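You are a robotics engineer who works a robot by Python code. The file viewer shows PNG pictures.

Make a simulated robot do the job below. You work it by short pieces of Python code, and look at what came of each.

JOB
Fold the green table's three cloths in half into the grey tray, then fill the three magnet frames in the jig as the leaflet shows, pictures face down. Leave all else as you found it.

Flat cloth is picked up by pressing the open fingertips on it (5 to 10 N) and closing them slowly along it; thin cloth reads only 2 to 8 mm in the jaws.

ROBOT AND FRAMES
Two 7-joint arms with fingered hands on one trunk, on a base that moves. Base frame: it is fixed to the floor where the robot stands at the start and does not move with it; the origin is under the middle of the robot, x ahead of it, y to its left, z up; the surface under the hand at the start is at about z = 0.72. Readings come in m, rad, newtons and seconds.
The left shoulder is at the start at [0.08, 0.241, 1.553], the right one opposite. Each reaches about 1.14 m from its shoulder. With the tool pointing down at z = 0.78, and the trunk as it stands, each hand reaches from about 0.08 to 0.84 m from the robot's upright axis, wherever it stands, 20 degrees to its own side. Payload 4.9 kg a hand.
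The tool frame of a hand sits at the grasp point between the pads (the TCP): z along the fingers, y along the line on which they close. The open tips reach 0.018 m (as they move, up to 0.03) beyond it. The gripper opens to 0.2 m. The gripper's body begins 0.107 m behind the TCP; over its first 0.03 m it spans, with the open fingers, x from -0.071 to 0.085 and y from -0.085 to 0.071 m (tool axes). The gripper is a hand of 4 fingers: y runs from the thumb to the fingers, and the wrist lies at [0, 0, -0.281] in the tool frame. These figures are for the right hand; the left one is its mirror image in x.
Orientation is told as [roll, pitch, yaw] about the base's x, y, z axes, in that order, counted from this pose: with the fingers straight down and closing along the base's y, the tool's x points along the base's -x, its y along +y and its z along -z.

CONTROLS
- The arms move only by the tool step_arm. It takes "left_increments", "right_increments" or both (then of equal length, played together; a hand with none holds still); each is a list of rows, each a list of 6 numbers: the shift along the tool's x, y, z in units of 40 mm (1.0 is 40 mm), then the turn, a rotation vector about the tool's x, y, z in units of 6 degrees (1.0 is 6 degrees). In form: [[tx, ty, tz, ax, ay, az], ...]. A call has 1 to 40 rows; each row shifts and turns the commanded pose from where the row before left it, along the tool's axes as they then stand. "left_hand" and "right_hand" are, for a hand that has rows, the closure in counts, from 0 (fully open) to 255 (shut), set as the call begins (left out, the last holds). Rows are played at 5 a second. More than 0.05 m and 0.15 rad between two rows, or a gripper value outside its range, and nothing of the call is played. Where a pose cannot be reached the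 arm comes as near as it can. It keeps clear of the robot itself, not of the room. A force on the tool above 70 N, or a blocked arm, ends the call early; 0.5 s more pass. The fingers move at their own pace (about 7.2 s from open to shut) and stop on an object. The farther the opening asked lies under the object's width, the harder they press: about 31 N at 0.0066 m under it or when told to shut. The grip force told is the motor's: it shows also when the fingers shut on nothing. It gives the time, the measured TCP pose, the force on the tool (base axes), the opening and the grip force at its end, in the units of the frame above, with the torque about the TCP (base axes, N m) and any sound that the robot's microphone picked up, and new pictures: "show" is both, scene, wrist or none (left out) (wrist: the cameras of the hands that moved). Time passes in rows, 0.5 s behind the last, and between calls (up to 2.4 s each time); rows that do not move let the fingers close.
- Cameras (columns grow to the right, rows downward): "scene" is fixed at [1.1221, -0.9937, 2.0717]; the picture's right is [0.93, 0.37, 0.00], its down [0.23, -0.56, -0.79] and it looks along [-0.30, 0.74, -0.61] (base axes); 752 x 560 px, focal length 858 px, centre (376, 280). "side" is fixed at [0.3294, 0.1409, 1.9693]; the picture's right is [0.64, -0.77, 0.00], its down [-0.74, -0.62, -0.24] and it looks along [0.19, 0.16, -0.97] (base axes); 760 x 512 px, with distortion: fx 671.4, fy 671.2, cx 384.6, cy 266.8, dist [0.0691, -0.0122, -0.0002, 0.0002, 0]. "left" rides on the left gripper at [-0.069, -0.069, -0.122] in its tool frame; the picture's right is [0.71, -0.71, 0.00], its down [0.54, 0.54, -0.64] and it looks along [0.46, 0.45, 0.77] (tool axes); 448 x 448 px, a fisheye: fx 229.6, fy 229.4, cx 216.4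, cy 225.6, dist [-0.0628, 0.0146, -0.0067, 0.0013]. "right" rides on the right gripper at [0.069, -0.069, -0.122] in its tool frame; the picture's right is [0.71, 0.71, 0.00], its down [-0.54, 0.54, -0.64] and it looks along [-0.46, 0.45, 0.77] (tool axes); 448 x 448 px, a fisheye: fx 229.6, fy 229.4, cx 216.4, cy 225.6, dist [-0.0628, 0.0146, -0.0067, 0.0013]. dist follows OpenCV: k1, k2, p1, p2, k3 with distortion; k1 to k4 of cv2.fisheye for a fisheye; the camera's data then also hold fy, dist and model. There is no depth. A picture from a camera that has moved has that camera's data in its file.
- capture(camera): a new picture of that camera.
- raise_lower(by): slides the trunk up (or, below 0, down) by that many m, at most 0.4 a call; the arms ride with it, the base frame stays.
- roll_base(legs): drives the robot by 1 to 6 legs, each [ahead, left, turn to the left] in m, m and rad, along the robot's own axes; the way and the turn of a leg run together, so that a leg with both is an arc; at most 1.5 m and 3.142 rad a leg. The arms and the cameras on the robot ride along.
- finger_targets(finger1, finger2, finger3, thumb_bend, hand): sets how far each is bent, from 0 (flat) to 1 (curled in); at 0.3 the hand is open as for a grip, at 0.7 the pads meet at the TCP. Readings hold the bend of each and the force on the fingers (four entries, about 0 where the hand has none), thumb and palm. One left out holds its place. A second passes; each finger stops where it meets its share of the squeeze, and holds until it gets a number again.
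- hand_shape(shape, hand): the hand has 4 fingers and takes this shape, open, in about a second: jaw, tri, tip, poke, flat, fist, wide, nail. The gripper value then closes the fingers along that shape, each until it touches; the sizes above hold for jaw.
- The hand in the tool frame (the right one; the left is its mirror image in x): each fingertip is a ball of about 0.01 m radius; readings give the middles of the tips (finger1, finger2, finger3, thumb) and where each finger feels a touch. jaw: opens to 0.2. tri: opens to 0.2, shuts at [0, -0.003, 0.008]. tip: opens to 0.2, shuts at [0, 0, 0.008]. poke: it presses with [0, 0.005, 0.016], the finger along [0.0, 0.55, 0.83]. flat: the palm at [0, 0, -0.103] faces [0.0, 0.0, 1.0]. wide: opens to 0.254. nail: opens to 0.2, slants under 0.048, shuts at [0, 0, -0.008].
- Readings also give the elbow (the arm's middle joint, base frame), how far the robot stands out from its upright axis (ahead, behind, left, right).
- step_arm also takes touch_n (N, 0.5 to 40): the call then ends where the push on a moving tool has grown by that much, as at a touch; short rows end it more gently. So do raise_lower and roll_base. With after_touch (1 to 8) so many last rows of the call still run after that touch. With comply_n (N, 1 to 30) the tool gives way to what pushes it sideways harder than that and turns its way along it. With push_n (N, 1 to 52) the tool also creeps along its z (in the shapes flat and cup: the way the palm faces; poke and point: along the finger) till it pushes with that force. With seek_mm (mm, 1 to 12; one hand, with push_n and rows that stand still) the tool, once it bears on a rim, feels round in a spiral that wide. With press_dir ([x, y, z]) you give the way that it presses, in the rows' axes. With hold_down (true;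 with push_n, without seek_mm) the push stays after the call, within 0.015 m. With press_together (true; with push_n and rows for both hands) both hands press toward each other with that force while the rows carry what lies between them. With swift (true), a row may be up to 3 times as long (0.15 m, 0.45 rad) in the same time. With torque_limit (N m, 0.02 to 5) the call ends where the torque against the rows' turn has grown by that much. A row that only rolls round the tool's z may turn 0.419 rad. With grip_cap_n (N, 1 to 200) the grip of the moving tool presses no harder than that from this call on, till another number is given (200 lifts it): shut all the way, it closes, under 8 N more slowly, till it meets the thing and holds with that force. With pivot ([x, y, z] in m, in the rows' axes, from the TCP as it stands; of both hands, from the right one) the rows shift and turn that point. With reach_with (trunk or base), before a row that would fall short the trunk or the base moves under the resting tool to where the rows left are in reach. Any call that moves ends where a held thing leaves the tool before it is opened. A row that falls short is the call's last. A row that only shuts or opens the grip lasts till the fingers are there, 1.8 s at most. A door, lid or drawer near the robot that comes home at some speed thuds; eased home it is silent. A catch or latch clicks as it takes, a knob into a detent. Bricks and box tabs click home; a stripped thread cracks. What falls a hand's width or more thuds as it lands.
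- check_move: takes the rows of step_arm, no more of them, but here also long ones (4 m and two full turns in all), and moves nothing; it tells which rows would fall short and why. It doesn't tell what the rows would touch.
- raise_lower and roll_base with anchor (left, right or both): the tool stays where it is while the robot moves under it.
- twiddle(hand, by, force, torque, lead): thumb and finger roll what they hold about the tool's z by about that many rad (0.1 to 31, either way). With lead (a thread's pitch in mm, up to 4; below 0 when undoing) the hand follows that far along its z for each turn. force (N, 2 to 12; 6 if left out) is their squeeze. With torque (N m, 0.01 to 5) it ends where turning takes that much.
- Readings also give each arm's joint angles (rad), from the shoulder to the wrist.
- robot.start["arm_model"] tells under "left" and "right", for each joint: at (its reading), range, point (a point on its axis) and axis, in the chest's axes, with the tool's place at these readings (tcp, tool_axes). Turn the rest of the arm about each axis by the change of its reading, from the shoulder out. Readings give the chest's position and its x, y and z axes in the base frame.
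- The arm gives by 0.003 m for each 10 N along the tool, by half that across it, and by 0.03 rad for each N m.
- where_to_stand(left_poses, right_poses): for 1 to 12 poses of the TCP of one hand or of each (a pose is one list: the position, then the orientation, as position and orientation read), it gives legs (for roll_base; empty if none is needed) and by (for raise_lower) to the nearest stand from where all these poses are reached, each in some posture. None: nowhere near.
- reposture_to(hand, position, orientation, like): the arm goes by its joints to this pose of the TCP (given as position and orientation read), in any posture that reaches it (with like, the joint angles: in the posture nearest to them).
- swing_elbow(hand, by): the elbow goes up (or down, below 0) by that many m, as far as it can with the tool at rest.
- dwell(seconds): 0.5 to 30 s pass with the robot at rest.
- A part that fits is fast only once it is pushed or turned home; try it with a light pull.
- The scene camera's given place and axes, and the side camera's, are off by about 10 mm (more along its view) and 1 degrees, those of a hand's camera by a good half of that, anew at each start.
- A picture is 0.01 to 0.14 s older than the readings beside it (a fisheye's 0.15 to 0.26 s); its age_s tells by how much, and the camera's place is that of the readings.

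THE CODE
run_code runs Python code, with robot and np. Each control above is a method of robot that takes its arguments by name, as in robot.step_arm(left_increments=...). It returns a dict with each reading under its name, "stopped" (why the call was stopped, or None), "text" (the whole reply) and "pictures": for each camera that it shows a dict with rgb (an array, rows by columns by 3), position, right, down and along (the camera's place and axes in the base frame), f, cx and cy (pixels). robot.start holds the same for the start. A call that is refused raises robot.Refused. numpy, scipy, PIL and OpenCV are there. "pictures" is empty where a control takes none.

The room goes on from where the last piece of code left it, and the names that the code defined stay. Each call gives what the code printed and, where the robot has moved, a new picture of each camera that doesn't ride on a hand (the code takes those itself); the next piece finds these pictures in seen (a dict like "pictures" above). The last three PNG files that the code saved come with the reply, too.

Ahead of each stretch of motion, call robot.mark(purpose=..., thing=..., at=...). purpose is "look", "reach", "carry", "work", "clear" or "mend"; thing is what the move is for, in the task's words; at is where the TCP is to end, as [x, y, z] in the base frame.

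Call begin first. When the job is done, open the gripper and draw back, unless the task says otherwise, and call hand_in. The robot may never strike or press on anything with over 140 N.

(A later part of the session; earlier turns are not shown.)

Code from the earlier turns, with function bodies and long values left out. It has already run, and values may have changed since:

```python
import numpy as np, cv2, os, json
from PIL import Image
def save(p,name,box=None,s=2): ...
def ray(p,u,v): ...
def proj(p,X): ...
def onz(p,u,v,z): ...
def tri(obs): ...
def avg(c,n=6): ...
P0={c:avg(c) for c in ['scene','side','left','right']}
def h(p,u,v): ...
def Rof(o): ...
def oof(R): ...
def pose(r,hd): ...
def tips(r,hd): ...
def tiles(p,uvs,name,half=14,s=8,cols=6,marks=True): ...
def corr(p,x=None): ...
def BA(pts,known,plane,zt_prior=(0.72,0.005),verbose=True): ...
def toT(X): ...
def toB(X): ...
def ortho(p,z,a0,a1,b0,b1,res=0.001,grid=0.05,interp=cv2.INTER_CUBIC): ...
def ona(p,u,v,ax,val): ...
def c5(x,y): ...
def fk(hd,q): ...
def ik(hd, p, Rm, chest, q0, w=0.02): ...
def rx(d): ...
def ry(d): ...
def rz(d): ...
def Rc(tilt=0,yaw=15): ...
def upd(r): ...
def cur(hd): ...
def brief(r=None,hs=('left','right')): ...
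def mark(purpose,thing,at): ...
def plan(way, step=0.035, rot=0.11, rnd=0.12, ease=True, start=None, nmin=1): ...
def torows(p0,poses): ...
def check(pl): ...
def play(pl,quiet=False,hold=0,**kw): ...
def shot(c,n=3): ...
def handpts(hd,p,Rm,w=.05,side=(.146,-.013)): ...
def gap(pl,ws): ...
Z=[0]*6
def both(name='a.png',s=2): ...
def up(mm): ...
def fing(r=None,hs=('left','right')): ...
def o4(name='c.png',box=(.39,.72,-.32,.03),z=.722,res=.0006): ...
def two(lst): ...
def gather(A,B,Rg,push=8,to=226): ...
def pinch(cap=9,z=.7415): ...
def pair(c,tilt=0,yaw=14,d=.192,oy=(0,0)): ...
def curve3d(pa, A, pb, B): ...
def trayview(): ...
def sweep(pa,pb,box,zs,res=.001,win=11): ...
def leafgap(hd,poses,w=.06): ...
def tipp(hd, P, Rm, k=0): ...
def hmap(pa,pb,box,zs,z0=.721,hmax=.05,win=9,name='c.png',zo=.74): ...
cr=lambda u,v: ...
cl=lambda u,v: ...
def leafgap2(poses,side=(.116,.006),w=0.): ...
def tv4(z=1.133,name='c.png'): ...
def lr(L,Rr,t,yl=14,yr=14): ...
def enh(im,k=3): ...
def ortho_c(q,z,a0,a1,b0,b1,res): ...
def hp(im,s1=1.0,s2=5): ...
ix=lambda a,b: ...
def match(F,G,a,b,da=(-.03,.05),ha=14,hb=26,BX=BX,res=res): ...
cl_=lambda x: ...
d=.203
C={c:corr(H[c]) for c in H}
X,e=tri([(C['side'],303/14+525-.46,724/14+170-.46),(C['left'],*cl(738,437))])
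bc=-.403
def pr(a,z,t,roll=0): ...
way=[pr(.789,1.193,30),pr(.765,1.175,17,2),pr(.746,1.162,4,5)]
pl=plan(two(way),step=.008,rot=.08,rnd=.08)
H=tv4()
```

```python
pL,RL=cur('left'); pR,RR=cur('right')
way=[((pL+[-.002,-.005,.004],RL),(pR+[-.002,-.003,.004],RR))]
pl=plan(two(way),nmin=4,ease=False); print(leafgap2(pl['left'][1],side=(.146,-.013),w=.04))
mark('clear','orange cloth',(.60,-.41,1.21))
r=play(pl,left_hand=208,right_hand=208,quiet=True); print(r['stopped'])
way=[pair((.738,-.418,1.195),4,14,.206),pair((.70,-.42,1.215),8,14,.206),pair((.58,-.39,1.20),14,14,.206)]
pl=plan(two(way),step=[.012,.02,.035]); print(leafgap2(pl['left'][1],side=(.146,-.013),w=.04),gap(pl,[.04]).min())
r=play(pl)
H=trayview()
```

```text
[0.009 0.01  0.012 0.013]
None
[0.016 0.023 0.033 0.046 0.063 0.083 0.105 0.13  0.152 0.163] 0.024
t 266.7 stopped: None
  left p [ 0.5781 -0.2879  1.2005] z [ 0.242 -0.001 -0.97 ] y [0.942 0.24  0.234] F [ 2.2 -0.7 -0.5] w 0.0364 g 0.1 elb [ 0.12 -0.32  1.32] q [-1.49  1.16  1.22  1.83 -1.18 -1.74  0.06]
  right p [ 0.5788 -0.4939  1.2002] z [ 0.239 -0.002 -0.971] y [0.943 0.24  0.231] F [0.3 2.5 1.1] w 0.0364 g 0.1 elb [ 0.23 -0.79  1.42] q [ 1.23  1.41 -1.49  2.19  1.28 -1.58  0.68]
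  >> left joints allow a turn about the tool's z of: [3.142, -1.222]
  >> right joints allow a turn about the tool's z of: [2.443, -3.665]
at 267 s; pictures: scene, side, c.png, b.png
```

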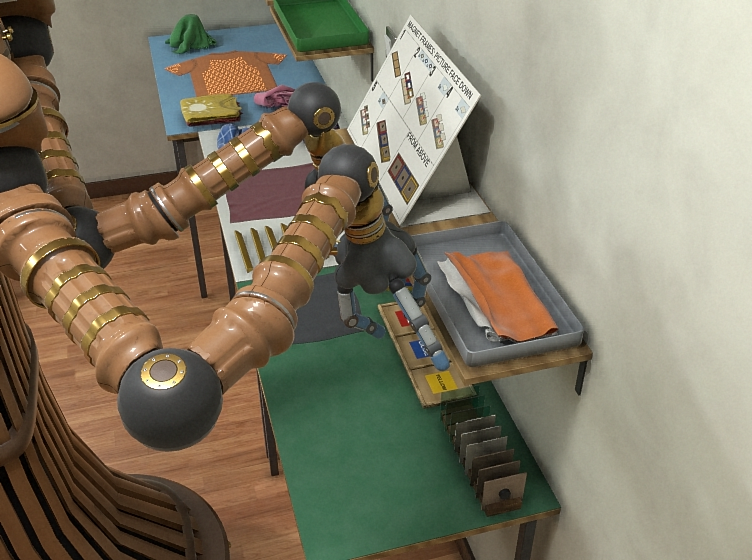

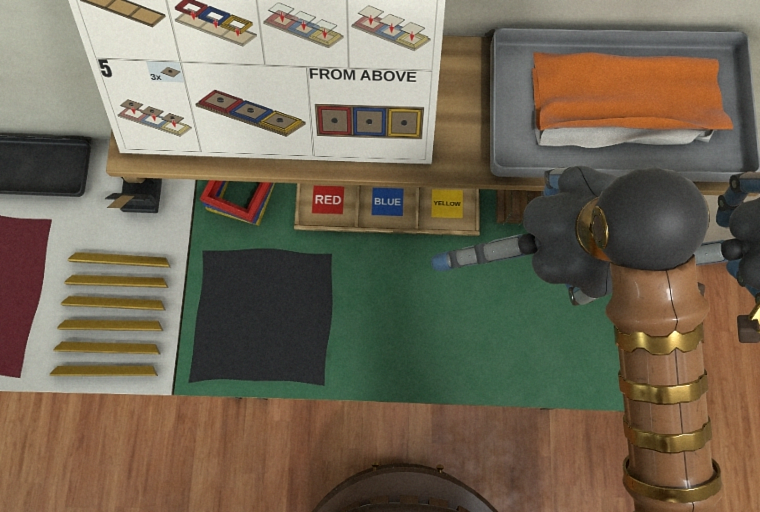

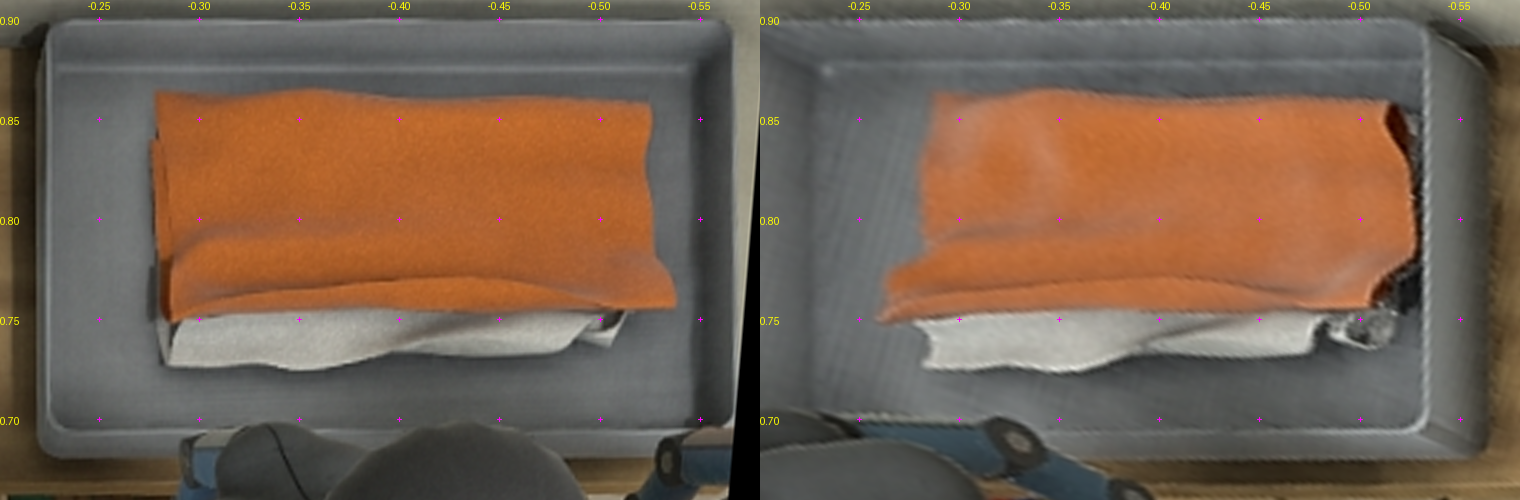

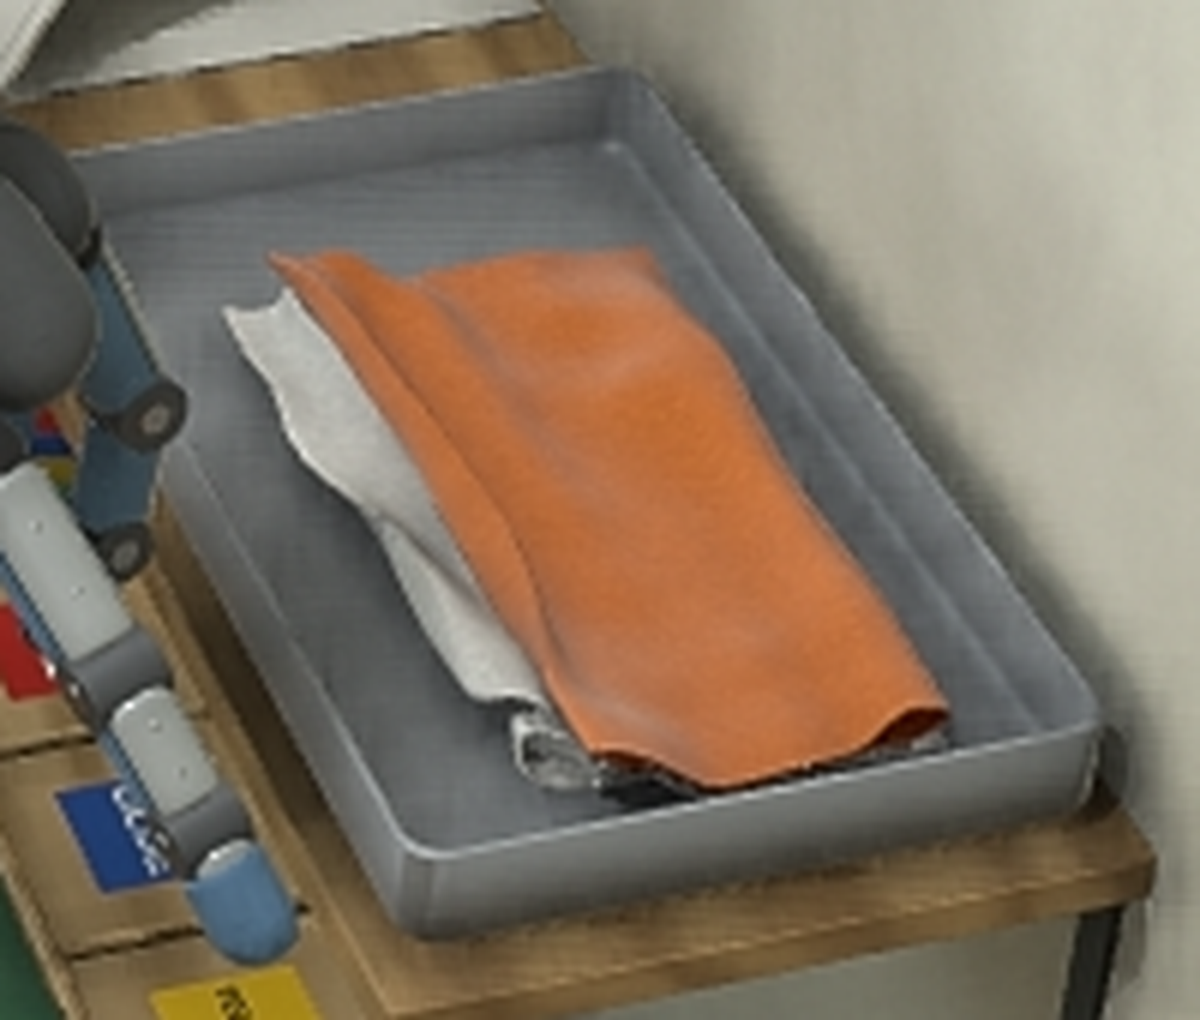

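```python
d=.202
way=[pair((.545,-.22,1.09),10,14,.206),pair((.55,.10,.86),2,14,d),pair((.551,.142,.795),0,14,d)]
pl=plan(two(way),step=[.042,.042,.025]); rr=check(pl); print(gap(pl,[.07]).min(),leafgap2(pl['left'][1],side=(.146,-.013),w=.07).min())
```

```text
CHECK 19 every row is in reach
left fingertips at the last pose, as now bent (base frame): [[0.402, 0.441, 0.808], [0.304, 0.553, 0.788], [0.174, 0.619, 0.807], [0.27, 0.509, 0.787]]
right fingertips at the last pose, as now bent (base frame): [[0.301, 0.456, 0.801], [0.429, 0.391, 0.786], [0.526, 0.279, 0.808], [0.394, 0.347, 0.785]]
0.023 0.078
at 267 s; pictures: scene, side
```

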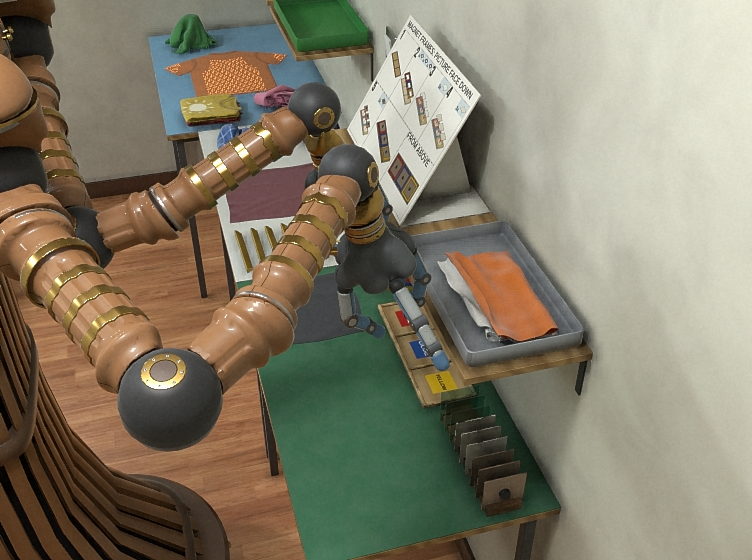

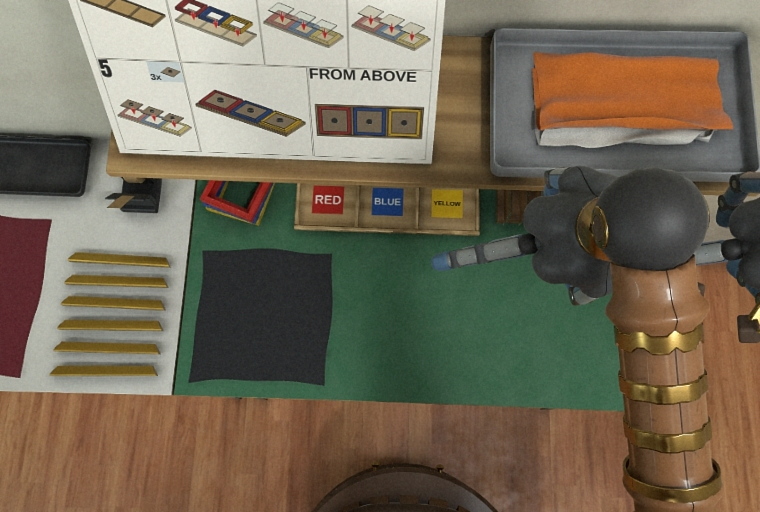

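```python
H={c:shot(c,10) for c in ('side','scene')}
i1=ortho(H['side'],.724,.39,.72,-.02,.50,.0005,grid=.02); i2=ortho(P0['scene'],.724,.39,.72,.25,.55,.0005,grid=.02) if 'name' in P0['scene'] else None
Image.fromarray(np.hstack([i1,i2]) if i2 is not None else i1).save('c.png')
```

```text
at 267 s; pictures: c.png
```

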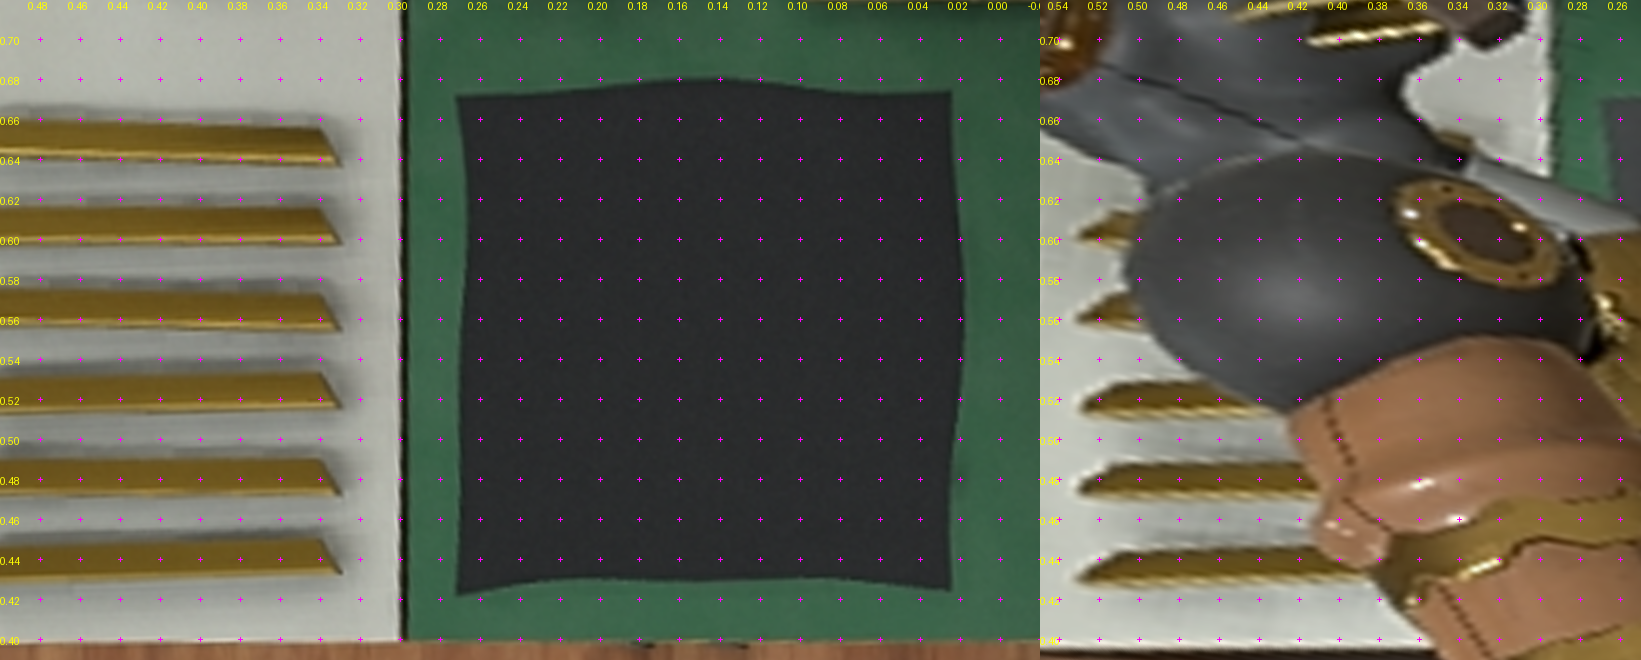

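```python
RgL=Rc(0,-16.7); RgR=Rc(0,-14); A=(.550,.245); B=(.550,.046)
way=[(((.555,-.10,1.14),Rc(11,10)),((.56,-.43,1.15),Rc(11,10))),
     (((.55,.12,.98),Rc(5,-10)),((.55,-.21,.99),Rc(5,-10))),
     (((.55,.24,.84),RgL),((.55,.02,.84),RgR)),
     (((A[0],A[1],.79),RgL),((B[0],B[1],.79),RgR))]
pl=plan(two(way),step=[.045,.045,.045,.02]); rr=check(pl); print(gap(pl,[.07]),leafgap2(pl['left'][1],side=(.146,-.013),w=.07).min())
if 'every row is in reach' in rr['text'] and gap(pl,[.07]).min()>.005:
    mark('reach','dark cloth',(.55,.145,.74))
    r=play(pl,left_hand=166,right_hand=166)
    HD=o4('c.png',box=(.39,.72,-.02,.42),z=.723,res=.0006)
    save(np.hstack([HD['left']['rgb'],HD['right']['rgb']]),'a.png',s=2)
```

```text
CHECK 21 every row is in reach
left fingertips at the last pose, as now bent (base frame): [[0.338, 0.396, 0.803], [0.311, 0.542, 0.782], [0.233, 0.666, 0.802], [0.259, 0.522, 0.782]]
right fingertips at the last pose, as now bent (base frame): [[0.351, 0.501, 0.796], [0.433, 0.384, 0.78], [0.467, 0.239, 0.803], [0.382, 0.361, 0.78]]
[0.024 0.026 0.026 0.026 0.026 0.024 0.017 0.013 0.016 0.025 0.033 0.035 0.034 0.035 0.035 0.034 0.033 0.031 0.029 0.024 0.021] 0.07
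t 272.1 stopped: None
  left p [0.5512 0.2466 0.7904] z [ 0.007 -0.    -1.   ] y [ 0.96  -0.281  0.007] F [ 0.1 -1.8  0.4] w 0.0691 g 0.1 elb [ 0.27 -0.06  1.12] q [-0.76  0.63  1.66  1.6  -0.62 -1.53 -1.18]
  right p [0.5505 0.0458 0.7882] z [ 0.004 -0.003 -1.   ] y [ 0.971 -0.237  0.005] F [-0.5  0.2  2.5] w 0.0689 g 0.0 elb [ 0.39 -0.32  1.21] q [-0.1   0.9  -1.55  1.09  0.94 -1.3   1.5 ]
  >> left joints allow a turn about the tool's z of: [2.269, -4.712]
  >> right joints allow a turn about the tool's z of: [1.745, -4.538]
at 272 s; pictures: scene, side, c.png, a.png
```

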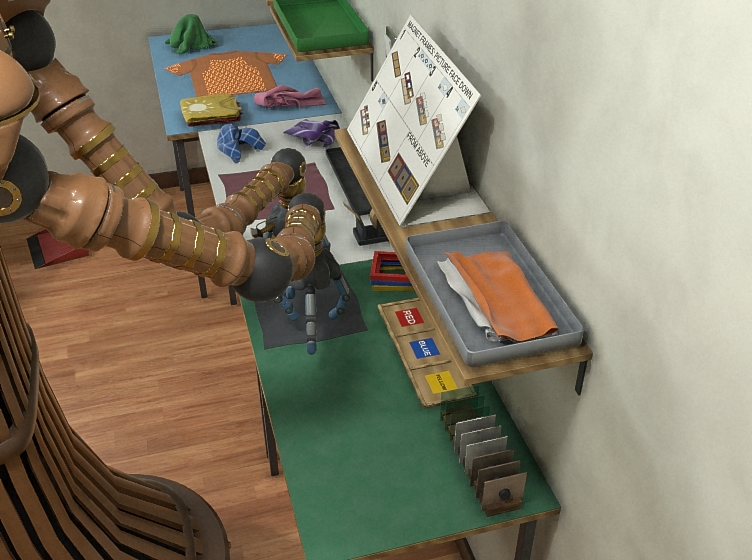

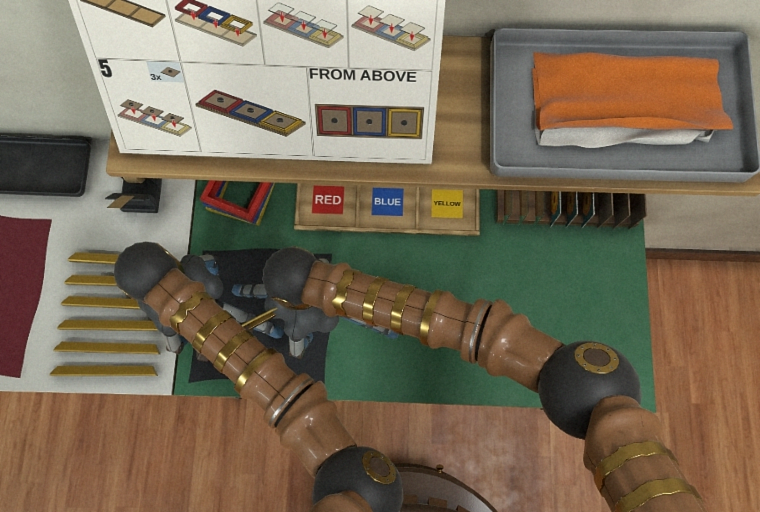

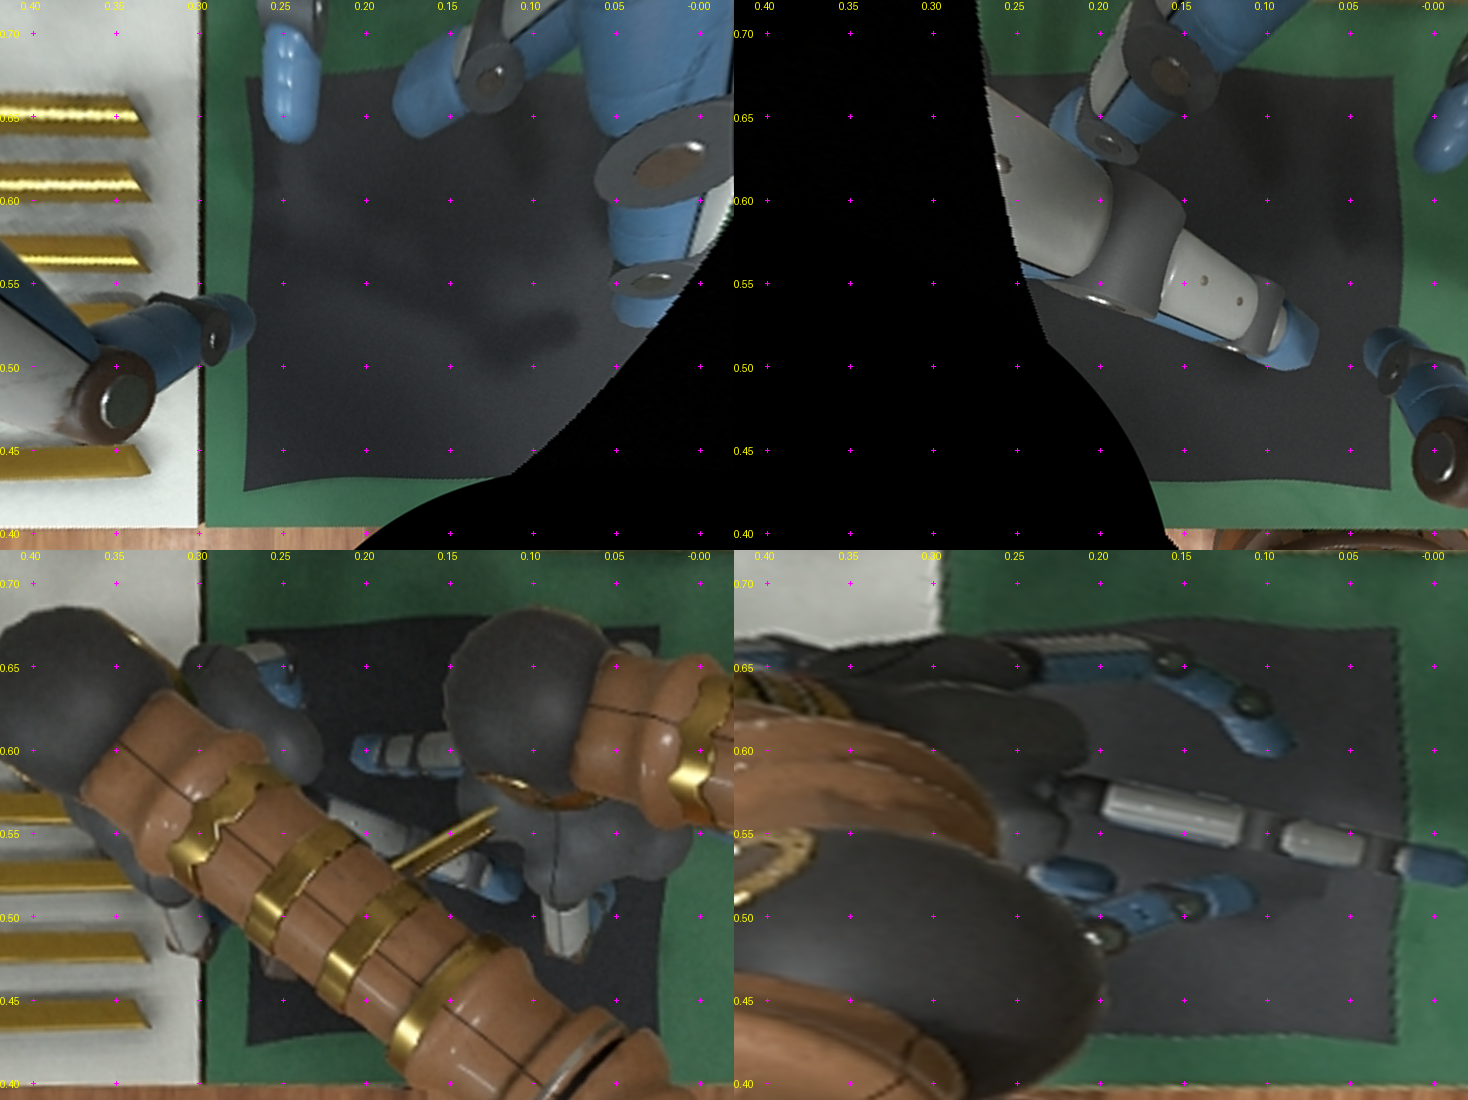

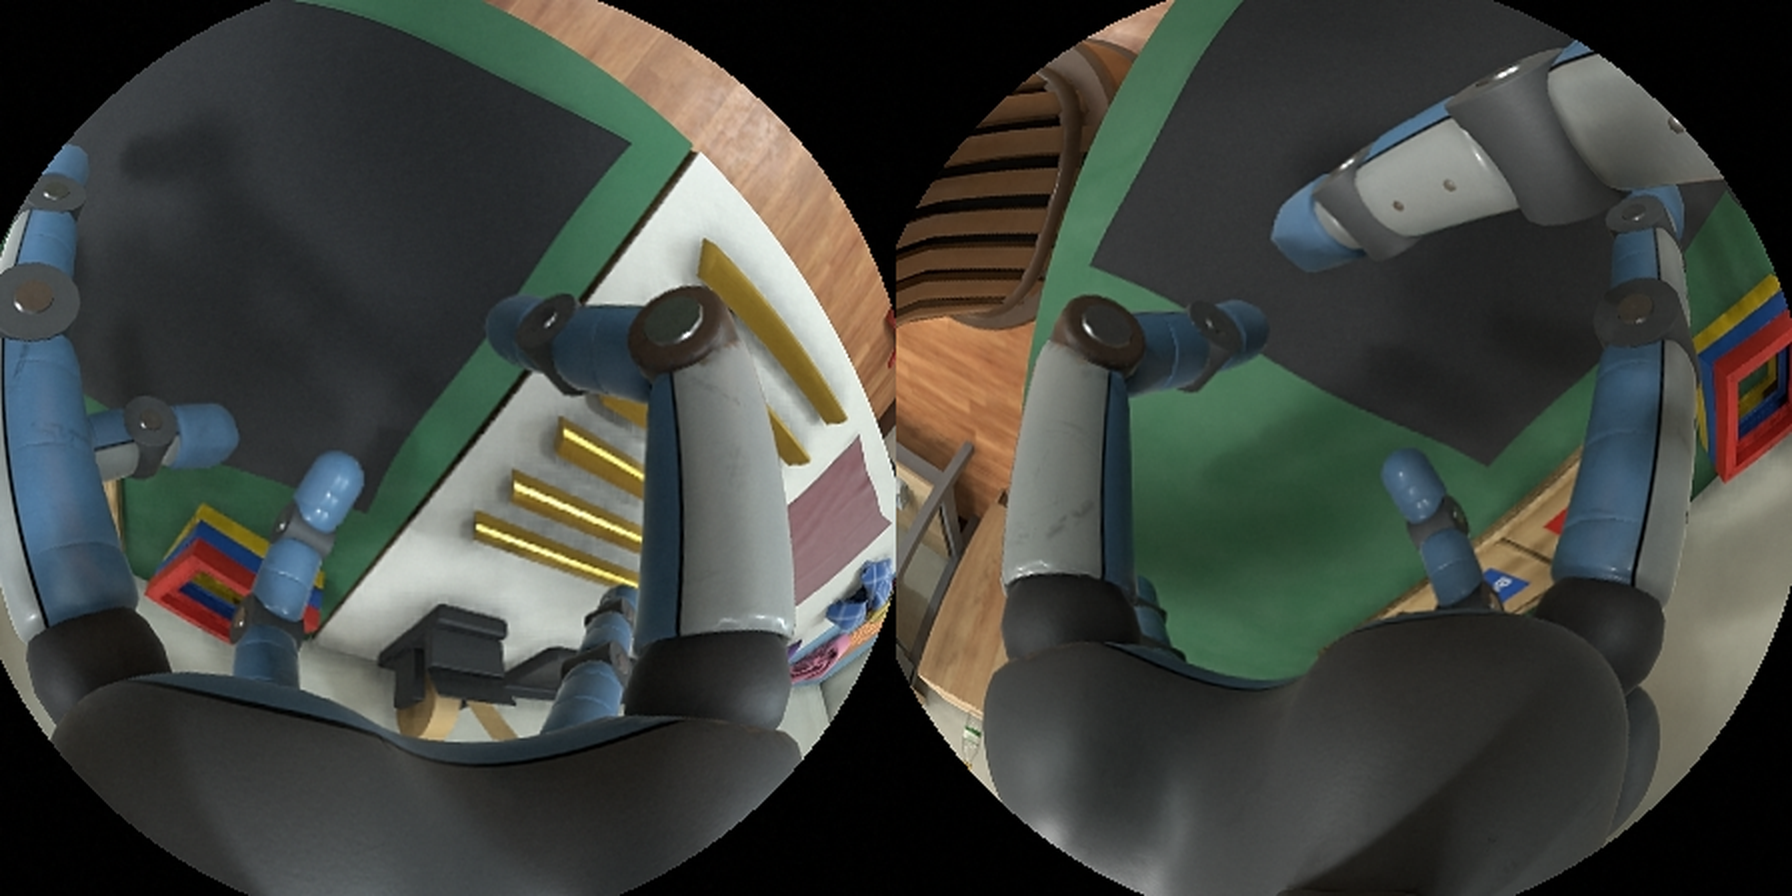

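```python
A=(.552,.245); B=(.552,.046)
pl=plan({'left':[((A[0],A[1],.76),RgL),((A[0],A[1],.7415),RgL)],'right':[((B[0],B[1],.76),RgR),((B[0],B[1],.7415),RgR)]},step=[.015,.008])
play(pl,quiet=True)
r=upd(robot.step_arm(left_increments=[Z]*5,right_increments=[Z]*5,push_n=8)); brief()
r=upd(robot.step_arm(left_increments=[Z]*8,right_increments=[Z]*8,push_n=8,left_hand=226,right_hand=226,grip_cap_n=6)); brief(); fing()
def gam(im,g=.5): return (255*(im/255.)**g).astype(np.uint8)
H=o4('c.png',box=(.39,.72,-.02,.42),z=.723,res=.0006)
save(gam(np.hstack([H['left']['rgb'][60:310,80:330],H['right']['rgb'][60:310,110:360]])),'a.png',s=3.6)
```

```text
t 275.3 stopped: None
  left p [0.5517 0.245  0.74  ] z [ 0.002 -0.001 -1.   ] y [ 0.957 -0.289  0.002] F [ 1.1 -0.9  7.1] w 0.0709 g 0.1 elb [ 0.26 -0.05  1.11] q [-0.73  0.6   1.67  1.47 -0.6  -1.43 -1.15]
  right p [0.5521 0.0458 0.7404] z [-0.003 -0.002 -1.   ] y [ 0.971 -0.239 -0.002] F [ 0.7 -1.6  9.1] w 0.0689 g 0.1 elb [ 0.38 -0.29  1.2 ] q [-0.18  0.86 -1.51  0.92  0.94 -1.2   1.43]
  >> left joints allow a turn about the tool's z of: [2.269, -4.712]
  >> right joints allow a turn about the tool's z of: [1.745, -4.538]
t 276.7 stopped: stopped in row 1 (left hand): the held thing left the tool; the commanded pose is now the measured one
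  left p [0.5522 0.2445 0.7406] z [-0.002  0.001 -1.   ] y [ 0.957 -0.291 -0.002] F [ 4.4 -1.6  4.9] w 0.0409 g 6.2 elb [ 0.26 -0.05  1.11] q [-0.73  0.6   1.66  1.47 -0.61 -1.43 -1.15]
  right p [0.5523 0.0457 0.7397] z [-0.006 -0.003 -1.   ] y [ 0.971 -0.239 -0.005] F [-1.  -0.3  2.1] w 0.0434 g 5.8 elb [ 0.38 -0.29  1.2 ] q [-0.18  0.86 -1.51  0.92  0.95 -1.2   1.42]
  >> left joints allow a turn about the tool's z of: [2.269, -4.712]
  >> right joints allow a turn about the tool's z of: [1.745, -4.538]
  >> stopped in row 1 (left hand): the held thing left the tool; the commanded pose is now the measured one
   left ff [0.0, 0.1, 0.1, 0.0, 0.1, 0.1] tips [[-0.1464, -0.0003, -0.0129], [0.0002, 0.027, 0.0088], [0.1454, -0.0005, -0.012], [0.0002, -0.0342, 0.0076]]
   right ff [0.0, 0.0, 0.0, 0.1, 0.1, 0.1] tips [[0.1271, 0.0, 0.0023], [0.0004, 0.0272, 0.005], [-0.1314, -0.0004, -0.0027], [-0.0008, -0.0242, 0.0065]]
at 277 s; pictures: scene, side, c.png, a.png
```

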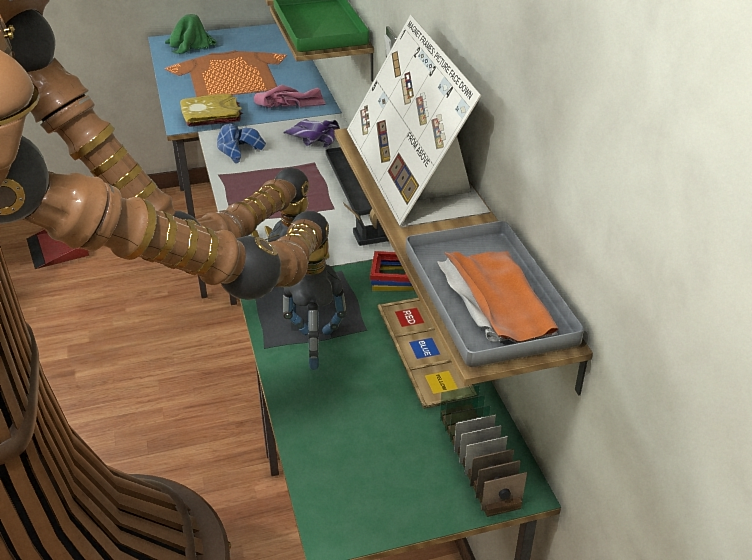

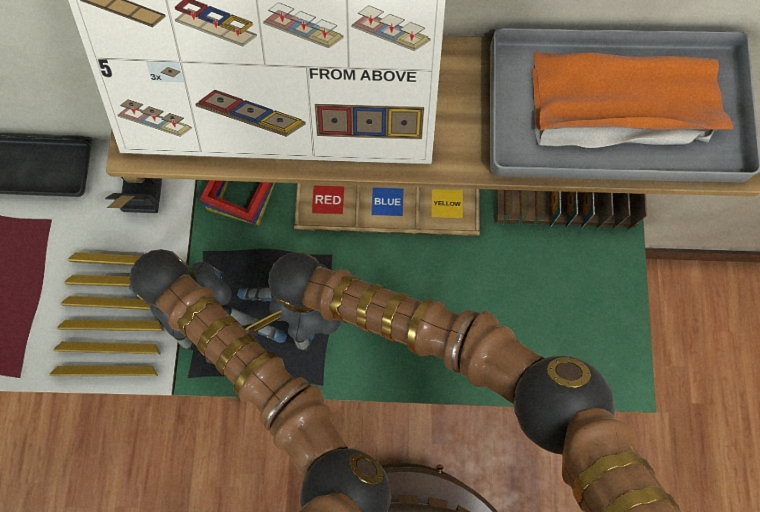

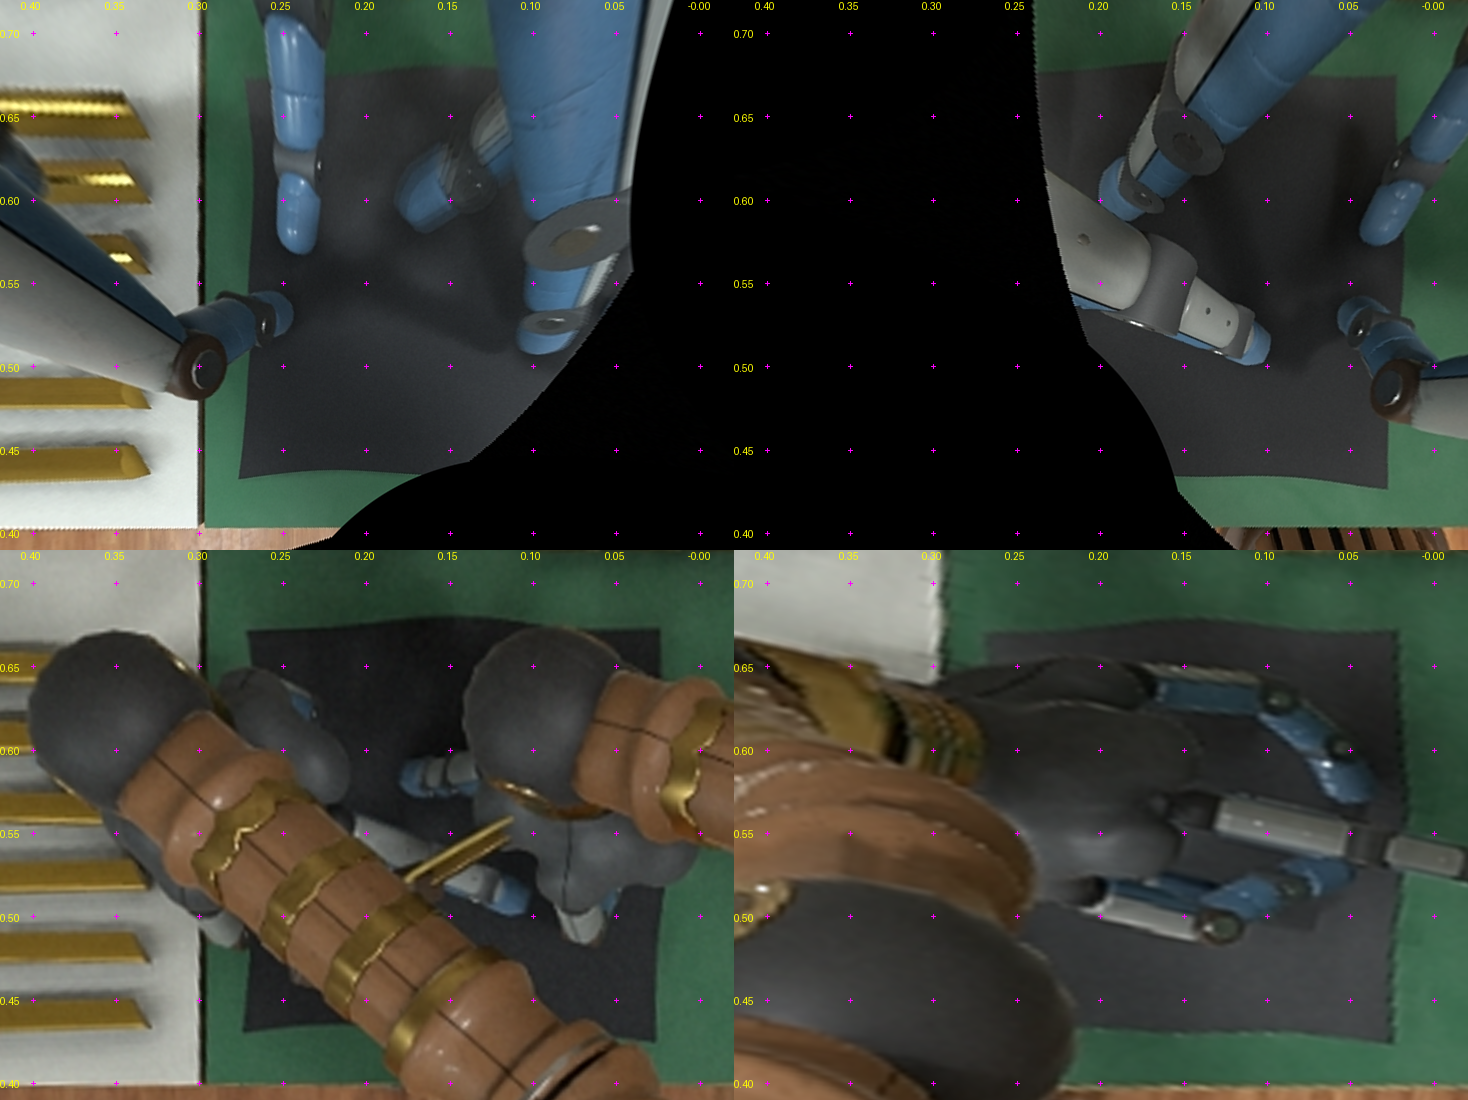

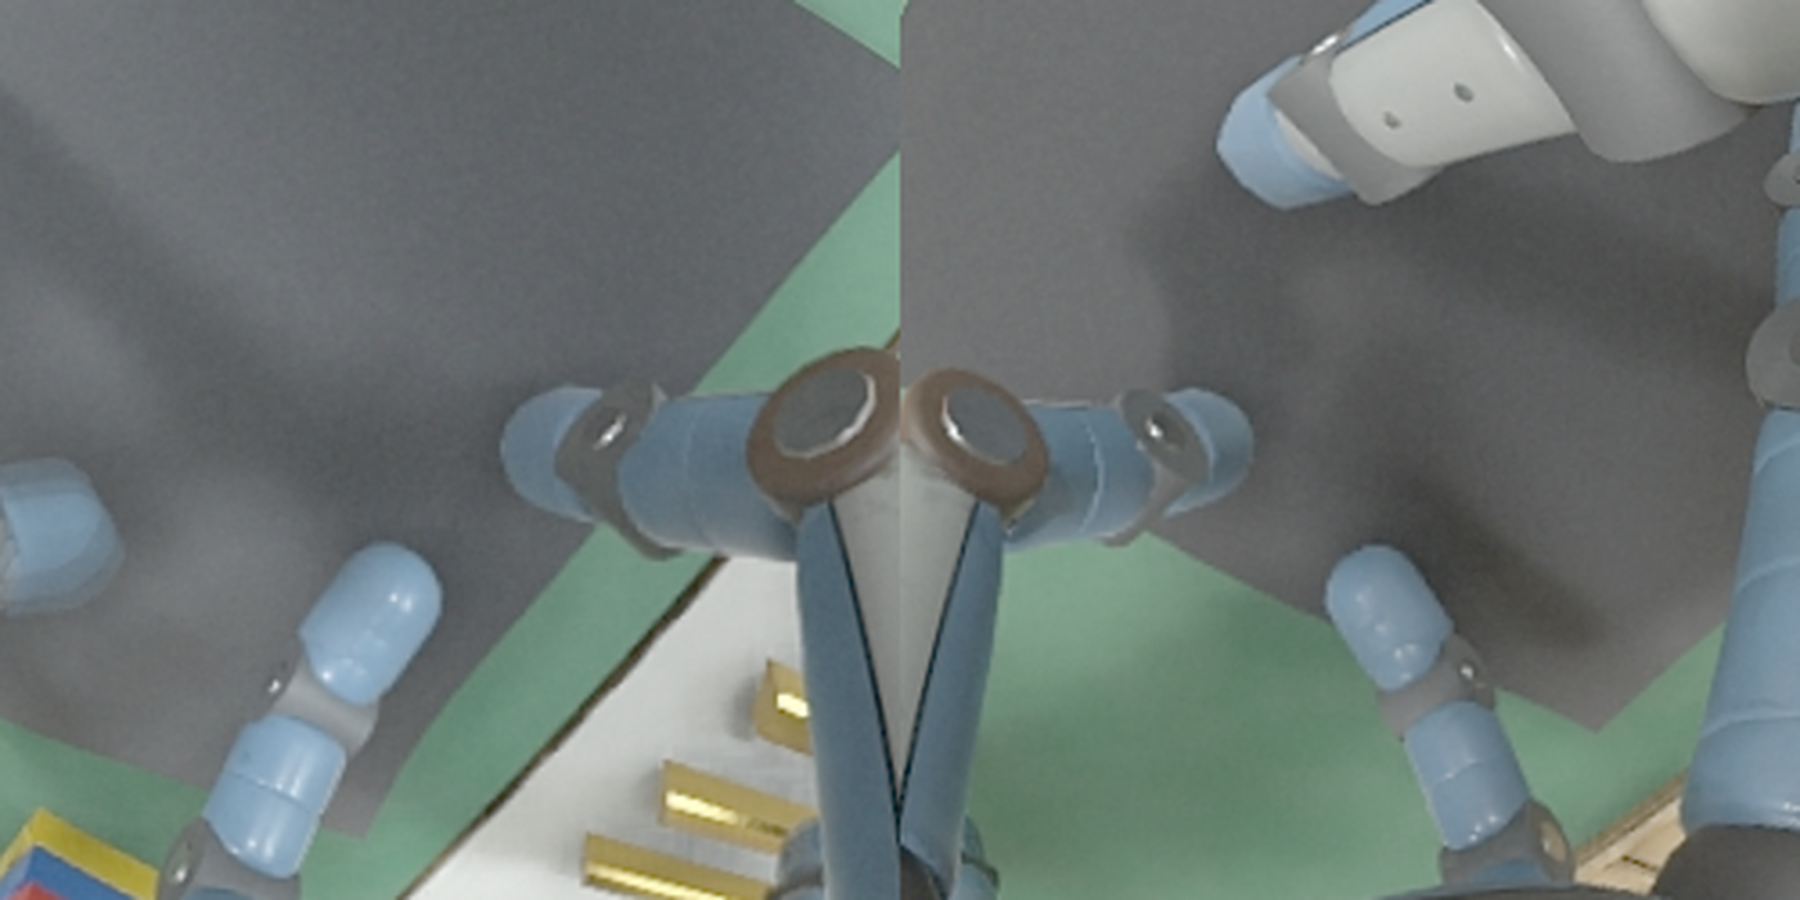

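```python
mark('mend','dark cloth',(.553,.145,.74))
A=(.554,.245); B=(.552,.046)
pl=plan({'left':[((A[0],A[1],.747),RgL)],'right':[((B[0],B[1],.747),RgR)]},step=.004,ease=False)
play(pl,quiet=True)
r=upd(robot.step_arm(left_increments=[Z]*7,right_increments=[Z]*7,left_hand=160,right_hand=160)); print(r['stopped'],r['left_width'],r['right_width'])
play(plan({'left':[((A[0],A[1],.741),RgL)],'right':[((B[0],B[1],.741),RgR)]},step=.004,ease=False),quiet=True)
r=upd(robot.step_arm(left_increments=[Z]*5,right_increments=[Z]*5,push_n=9)); brief(); fing()
for c in (176,194):
    r=upd(robot.step_arm(left_increments=[Z]*3,right_increments=[Z]*3,push_n=9,left_hand=c,right_hand=c,grip_cap_n=6)); brief(); fing()
    if r['stopped']: r=upd(robot.step_arm(left_increments=[Z]*3,right_increments=[Z]*3,push_n=9)); brief()
H=o4('c.png',box=(.39,.72,-.02,.42),z=.723,res=.0006)
save(gam(np.hstack([H['left']['rgb'][60:310,80:330],H['right']['rgb'][60:310,110:360]])),'a.png',s=3.6)
```

```text
None 0.0734 0.0742
t 282.7 stopped: None
  left p [0.554  0.2447 0.7398] z [-0.003  0.001 -1.   ] y [ 0.96  -0.281 -0.003] F [ 1.5 -1.4  9.7] w 0.0752 g 0.1 elb [ 0.27 -0.04  1.12] q [-0.72  0.61  1.66  1.46 -0.61 -1.43 -1.13]
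  right p [0.5525 0.0461 0.7401] z [ 0.002  0.001 -1.   ] y [ 0.969 -0.246  0.002] F [-1.2 -0.3  7.9] w 0.0754 g 0.0 elb [ 0.38 -0.29  1.19] q [-0.17  0.85 -1.5   0.92  0.93 -1.2   1.44]
  >> left joints allow a turn about the tool's z of: [2.269, -4.712]
  >> right joints allow a turn about the tool's z of: [1.745, -4.538]
   left ff [0.0, 0.0, 0.0, 0.0, 0.0, 0.0] tips [[-0.1464, -0.0004, -0.0129], [-0.0004, 0.0478, 0.0081], [0.145, 0.0001, -0.0131], [0.0, -0.0475, 0.0079]]
   right ff [0.0, 0.1, 0.0, 0.0, 0.1, 0.1] tips [[0.1433, 0.0, -0.0095], [0.0004, 0.0467, 0.0084], [-0.1457, 0.0003, -0.0131], [-0.0005, -0.0469, 0.0083]]
t 284.1 stopped: stopped in row 3 (left hand): the held thing left the tool; the commanded pose is now the measured one
  left p [0.554  0.2448 0.7397] z [-0.008 -0.001 -1.   ] y [ 0.96  -0.281 -0.007] F [ 2.3 -0.6  4.6] w 0.0607 g 0.0 elb [ 0.27 -0.04  1.11] q [-0.72  0.6   1.65  1.46 -0.61 -1.43 -1.13]
  right p [0.5516 0.0466 0.7385] z [ 0.     0.002 -1.   ] y [ 0.969 -0.247  0.   ] F [-1.9  0.1  3.9] w 0.0594 g 6.2 elb [ 0.38 -0.29  1.19] q [-0.18  0.85 -1.5   0.92  0.93 -1.2   1.44]
  >> left joints allow a turn about the tool's z of: [2.269, -4.712]
  >> right joints allow a turn about the tool's z of: [1.745, -4.538]
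  >> stopped in row 3 (left hand): the held thing left the tool; the commanded pose is now the measured one
   left ff [0.1, 0.0, 0.0, 0.0, 0.0, 0.0] tips [[-0.1433, 0.0002, -0.0112], [0.0001, 0.0373, 0.0069], [0.1448, 0.0, -0.0119], [0.0002, -0.0392, 0.0083]]
   right ff [0.1, 0.0, 0.0, 0.1, 0.1, 0.1] tips [[0.1272, 0.0008, 0.0012], [-0.0003, 0.0333, 0.005], [-0.1274, -0.0002, -0.0004], [0.0, -0.0359, 0.0057]]
t 285.2 stopped: None
  left p [0.555  0.2443 0.7403] z [-0.002 -0.001 -1.   ] y [ 0.959 -0.283 -0.002] F [ 3.5 -0.3 11.1] w 0.0605 g 0.0 elb [ 0.27 -0.04  1.12] q [-0.72  0.6   1.65  1.46 -0.61 -1.43 -1.13]
  right p [0.5533 0.0461 0.7394] z [ 0.003  0.002 -1.   ] y [ 0.969 -0.247  0.002] F [ 1.3 -0.1  9.8] w 0.0635 g 0.1 elb [ 0.38 -0.29  1.19] q [-0.18  0.85 -1.5   0.92  0.93 -1.2   1.43]
  >> left joints allow a turn about the tool's z of: [2.269, -4.712]
  >> right joints allow a turn about the tool's z of: [1.745, -4.538]
t 286.8 stopped: stopped in row 3 (left hand): the held thing left the tool; the commanded pose is now the measured one
  left p [0.5528 0.2448 0.7387] z [-0.015 -0.001 -1.   ] y [ 0.961 -0.278 -0.014] F [ 1.2 -0.4  1.6] w 0.0508 g 5.8 elb [ 0.27 -0.04  1.11] q [-0.72  0.6   1.65  1.45 -0.62 -1.44 -1.13]
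  right p [0.5512 0.0472 0.7385] z [ 0.     0.002 -1.   ] y [ 0.969 -0.246  0.   ] F [-2.   0.4  4.7] w 0.0484 g 5.8 elb [ 0.38 -0.29  1.19] q [-0.18  0.85 -1.5   0.92  0.93 -1.2   1.44]
  >> left joints allow a turn about the tool's z of: [2.269, -4.538]
  >> right joints allow a turn about the tool's z of: [1.745, -4.538]
  >> stopped in row 3 (left hand): the held thing left the tool; the commanded pose is now the measured one
   left ff [0.1, 0.0, 0.0, 0.0, 0.0, 0.0] tips [[-0.1362, 0.0001, -0.0042], [-0.0003, 0.0288, 0.0054], [0.1391, -0.0001, -0.0073], [0.0, -0.0326, 0.0072]]
   right ff [0.0, 0.0, 0.0, 0.0, 0.0, 0.0] tips [[0.1266, 0.0006, 0.0013], [0.0011, 0.0272, 0.005], [-0.1278, 0.0004, 0.0012], [-0.0009, -0.0296, 0.0053]]
t 288.0 stopped: None
  left p [0.5537 0.2444 0.7389] z [-0.012  0.    -1.   ] y [ 0.96  -0.28  -0.012] F [ 2.5 -0.5 10.7] w 0.0472 g 0.1 elb [ 0.27 -0.04  1.11] q [-0.71  0.6   1.65  1.45 -0.61 -1.43 -1.13]
  right p [0.5537 0.0465 0.7391] z [ 0.003  0.002 -1.   ] y [ 0.969 -0.247  0.002] F [ 1.  -0.9 10.5] w 0.0481 g 0.1 elb [ 0.38 -0.29  1.19] q [-0.18  0.85 -1.5   0.92  0.93 -1.2   1.43]
  >> left joints allow a turn about the tool's z of: [2.269, -4.538]
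  >> right joints allow a turn about the tool's z of: [1.745, -4.538]
at 288 s; pictures: scene, side, c.png, a.png
```

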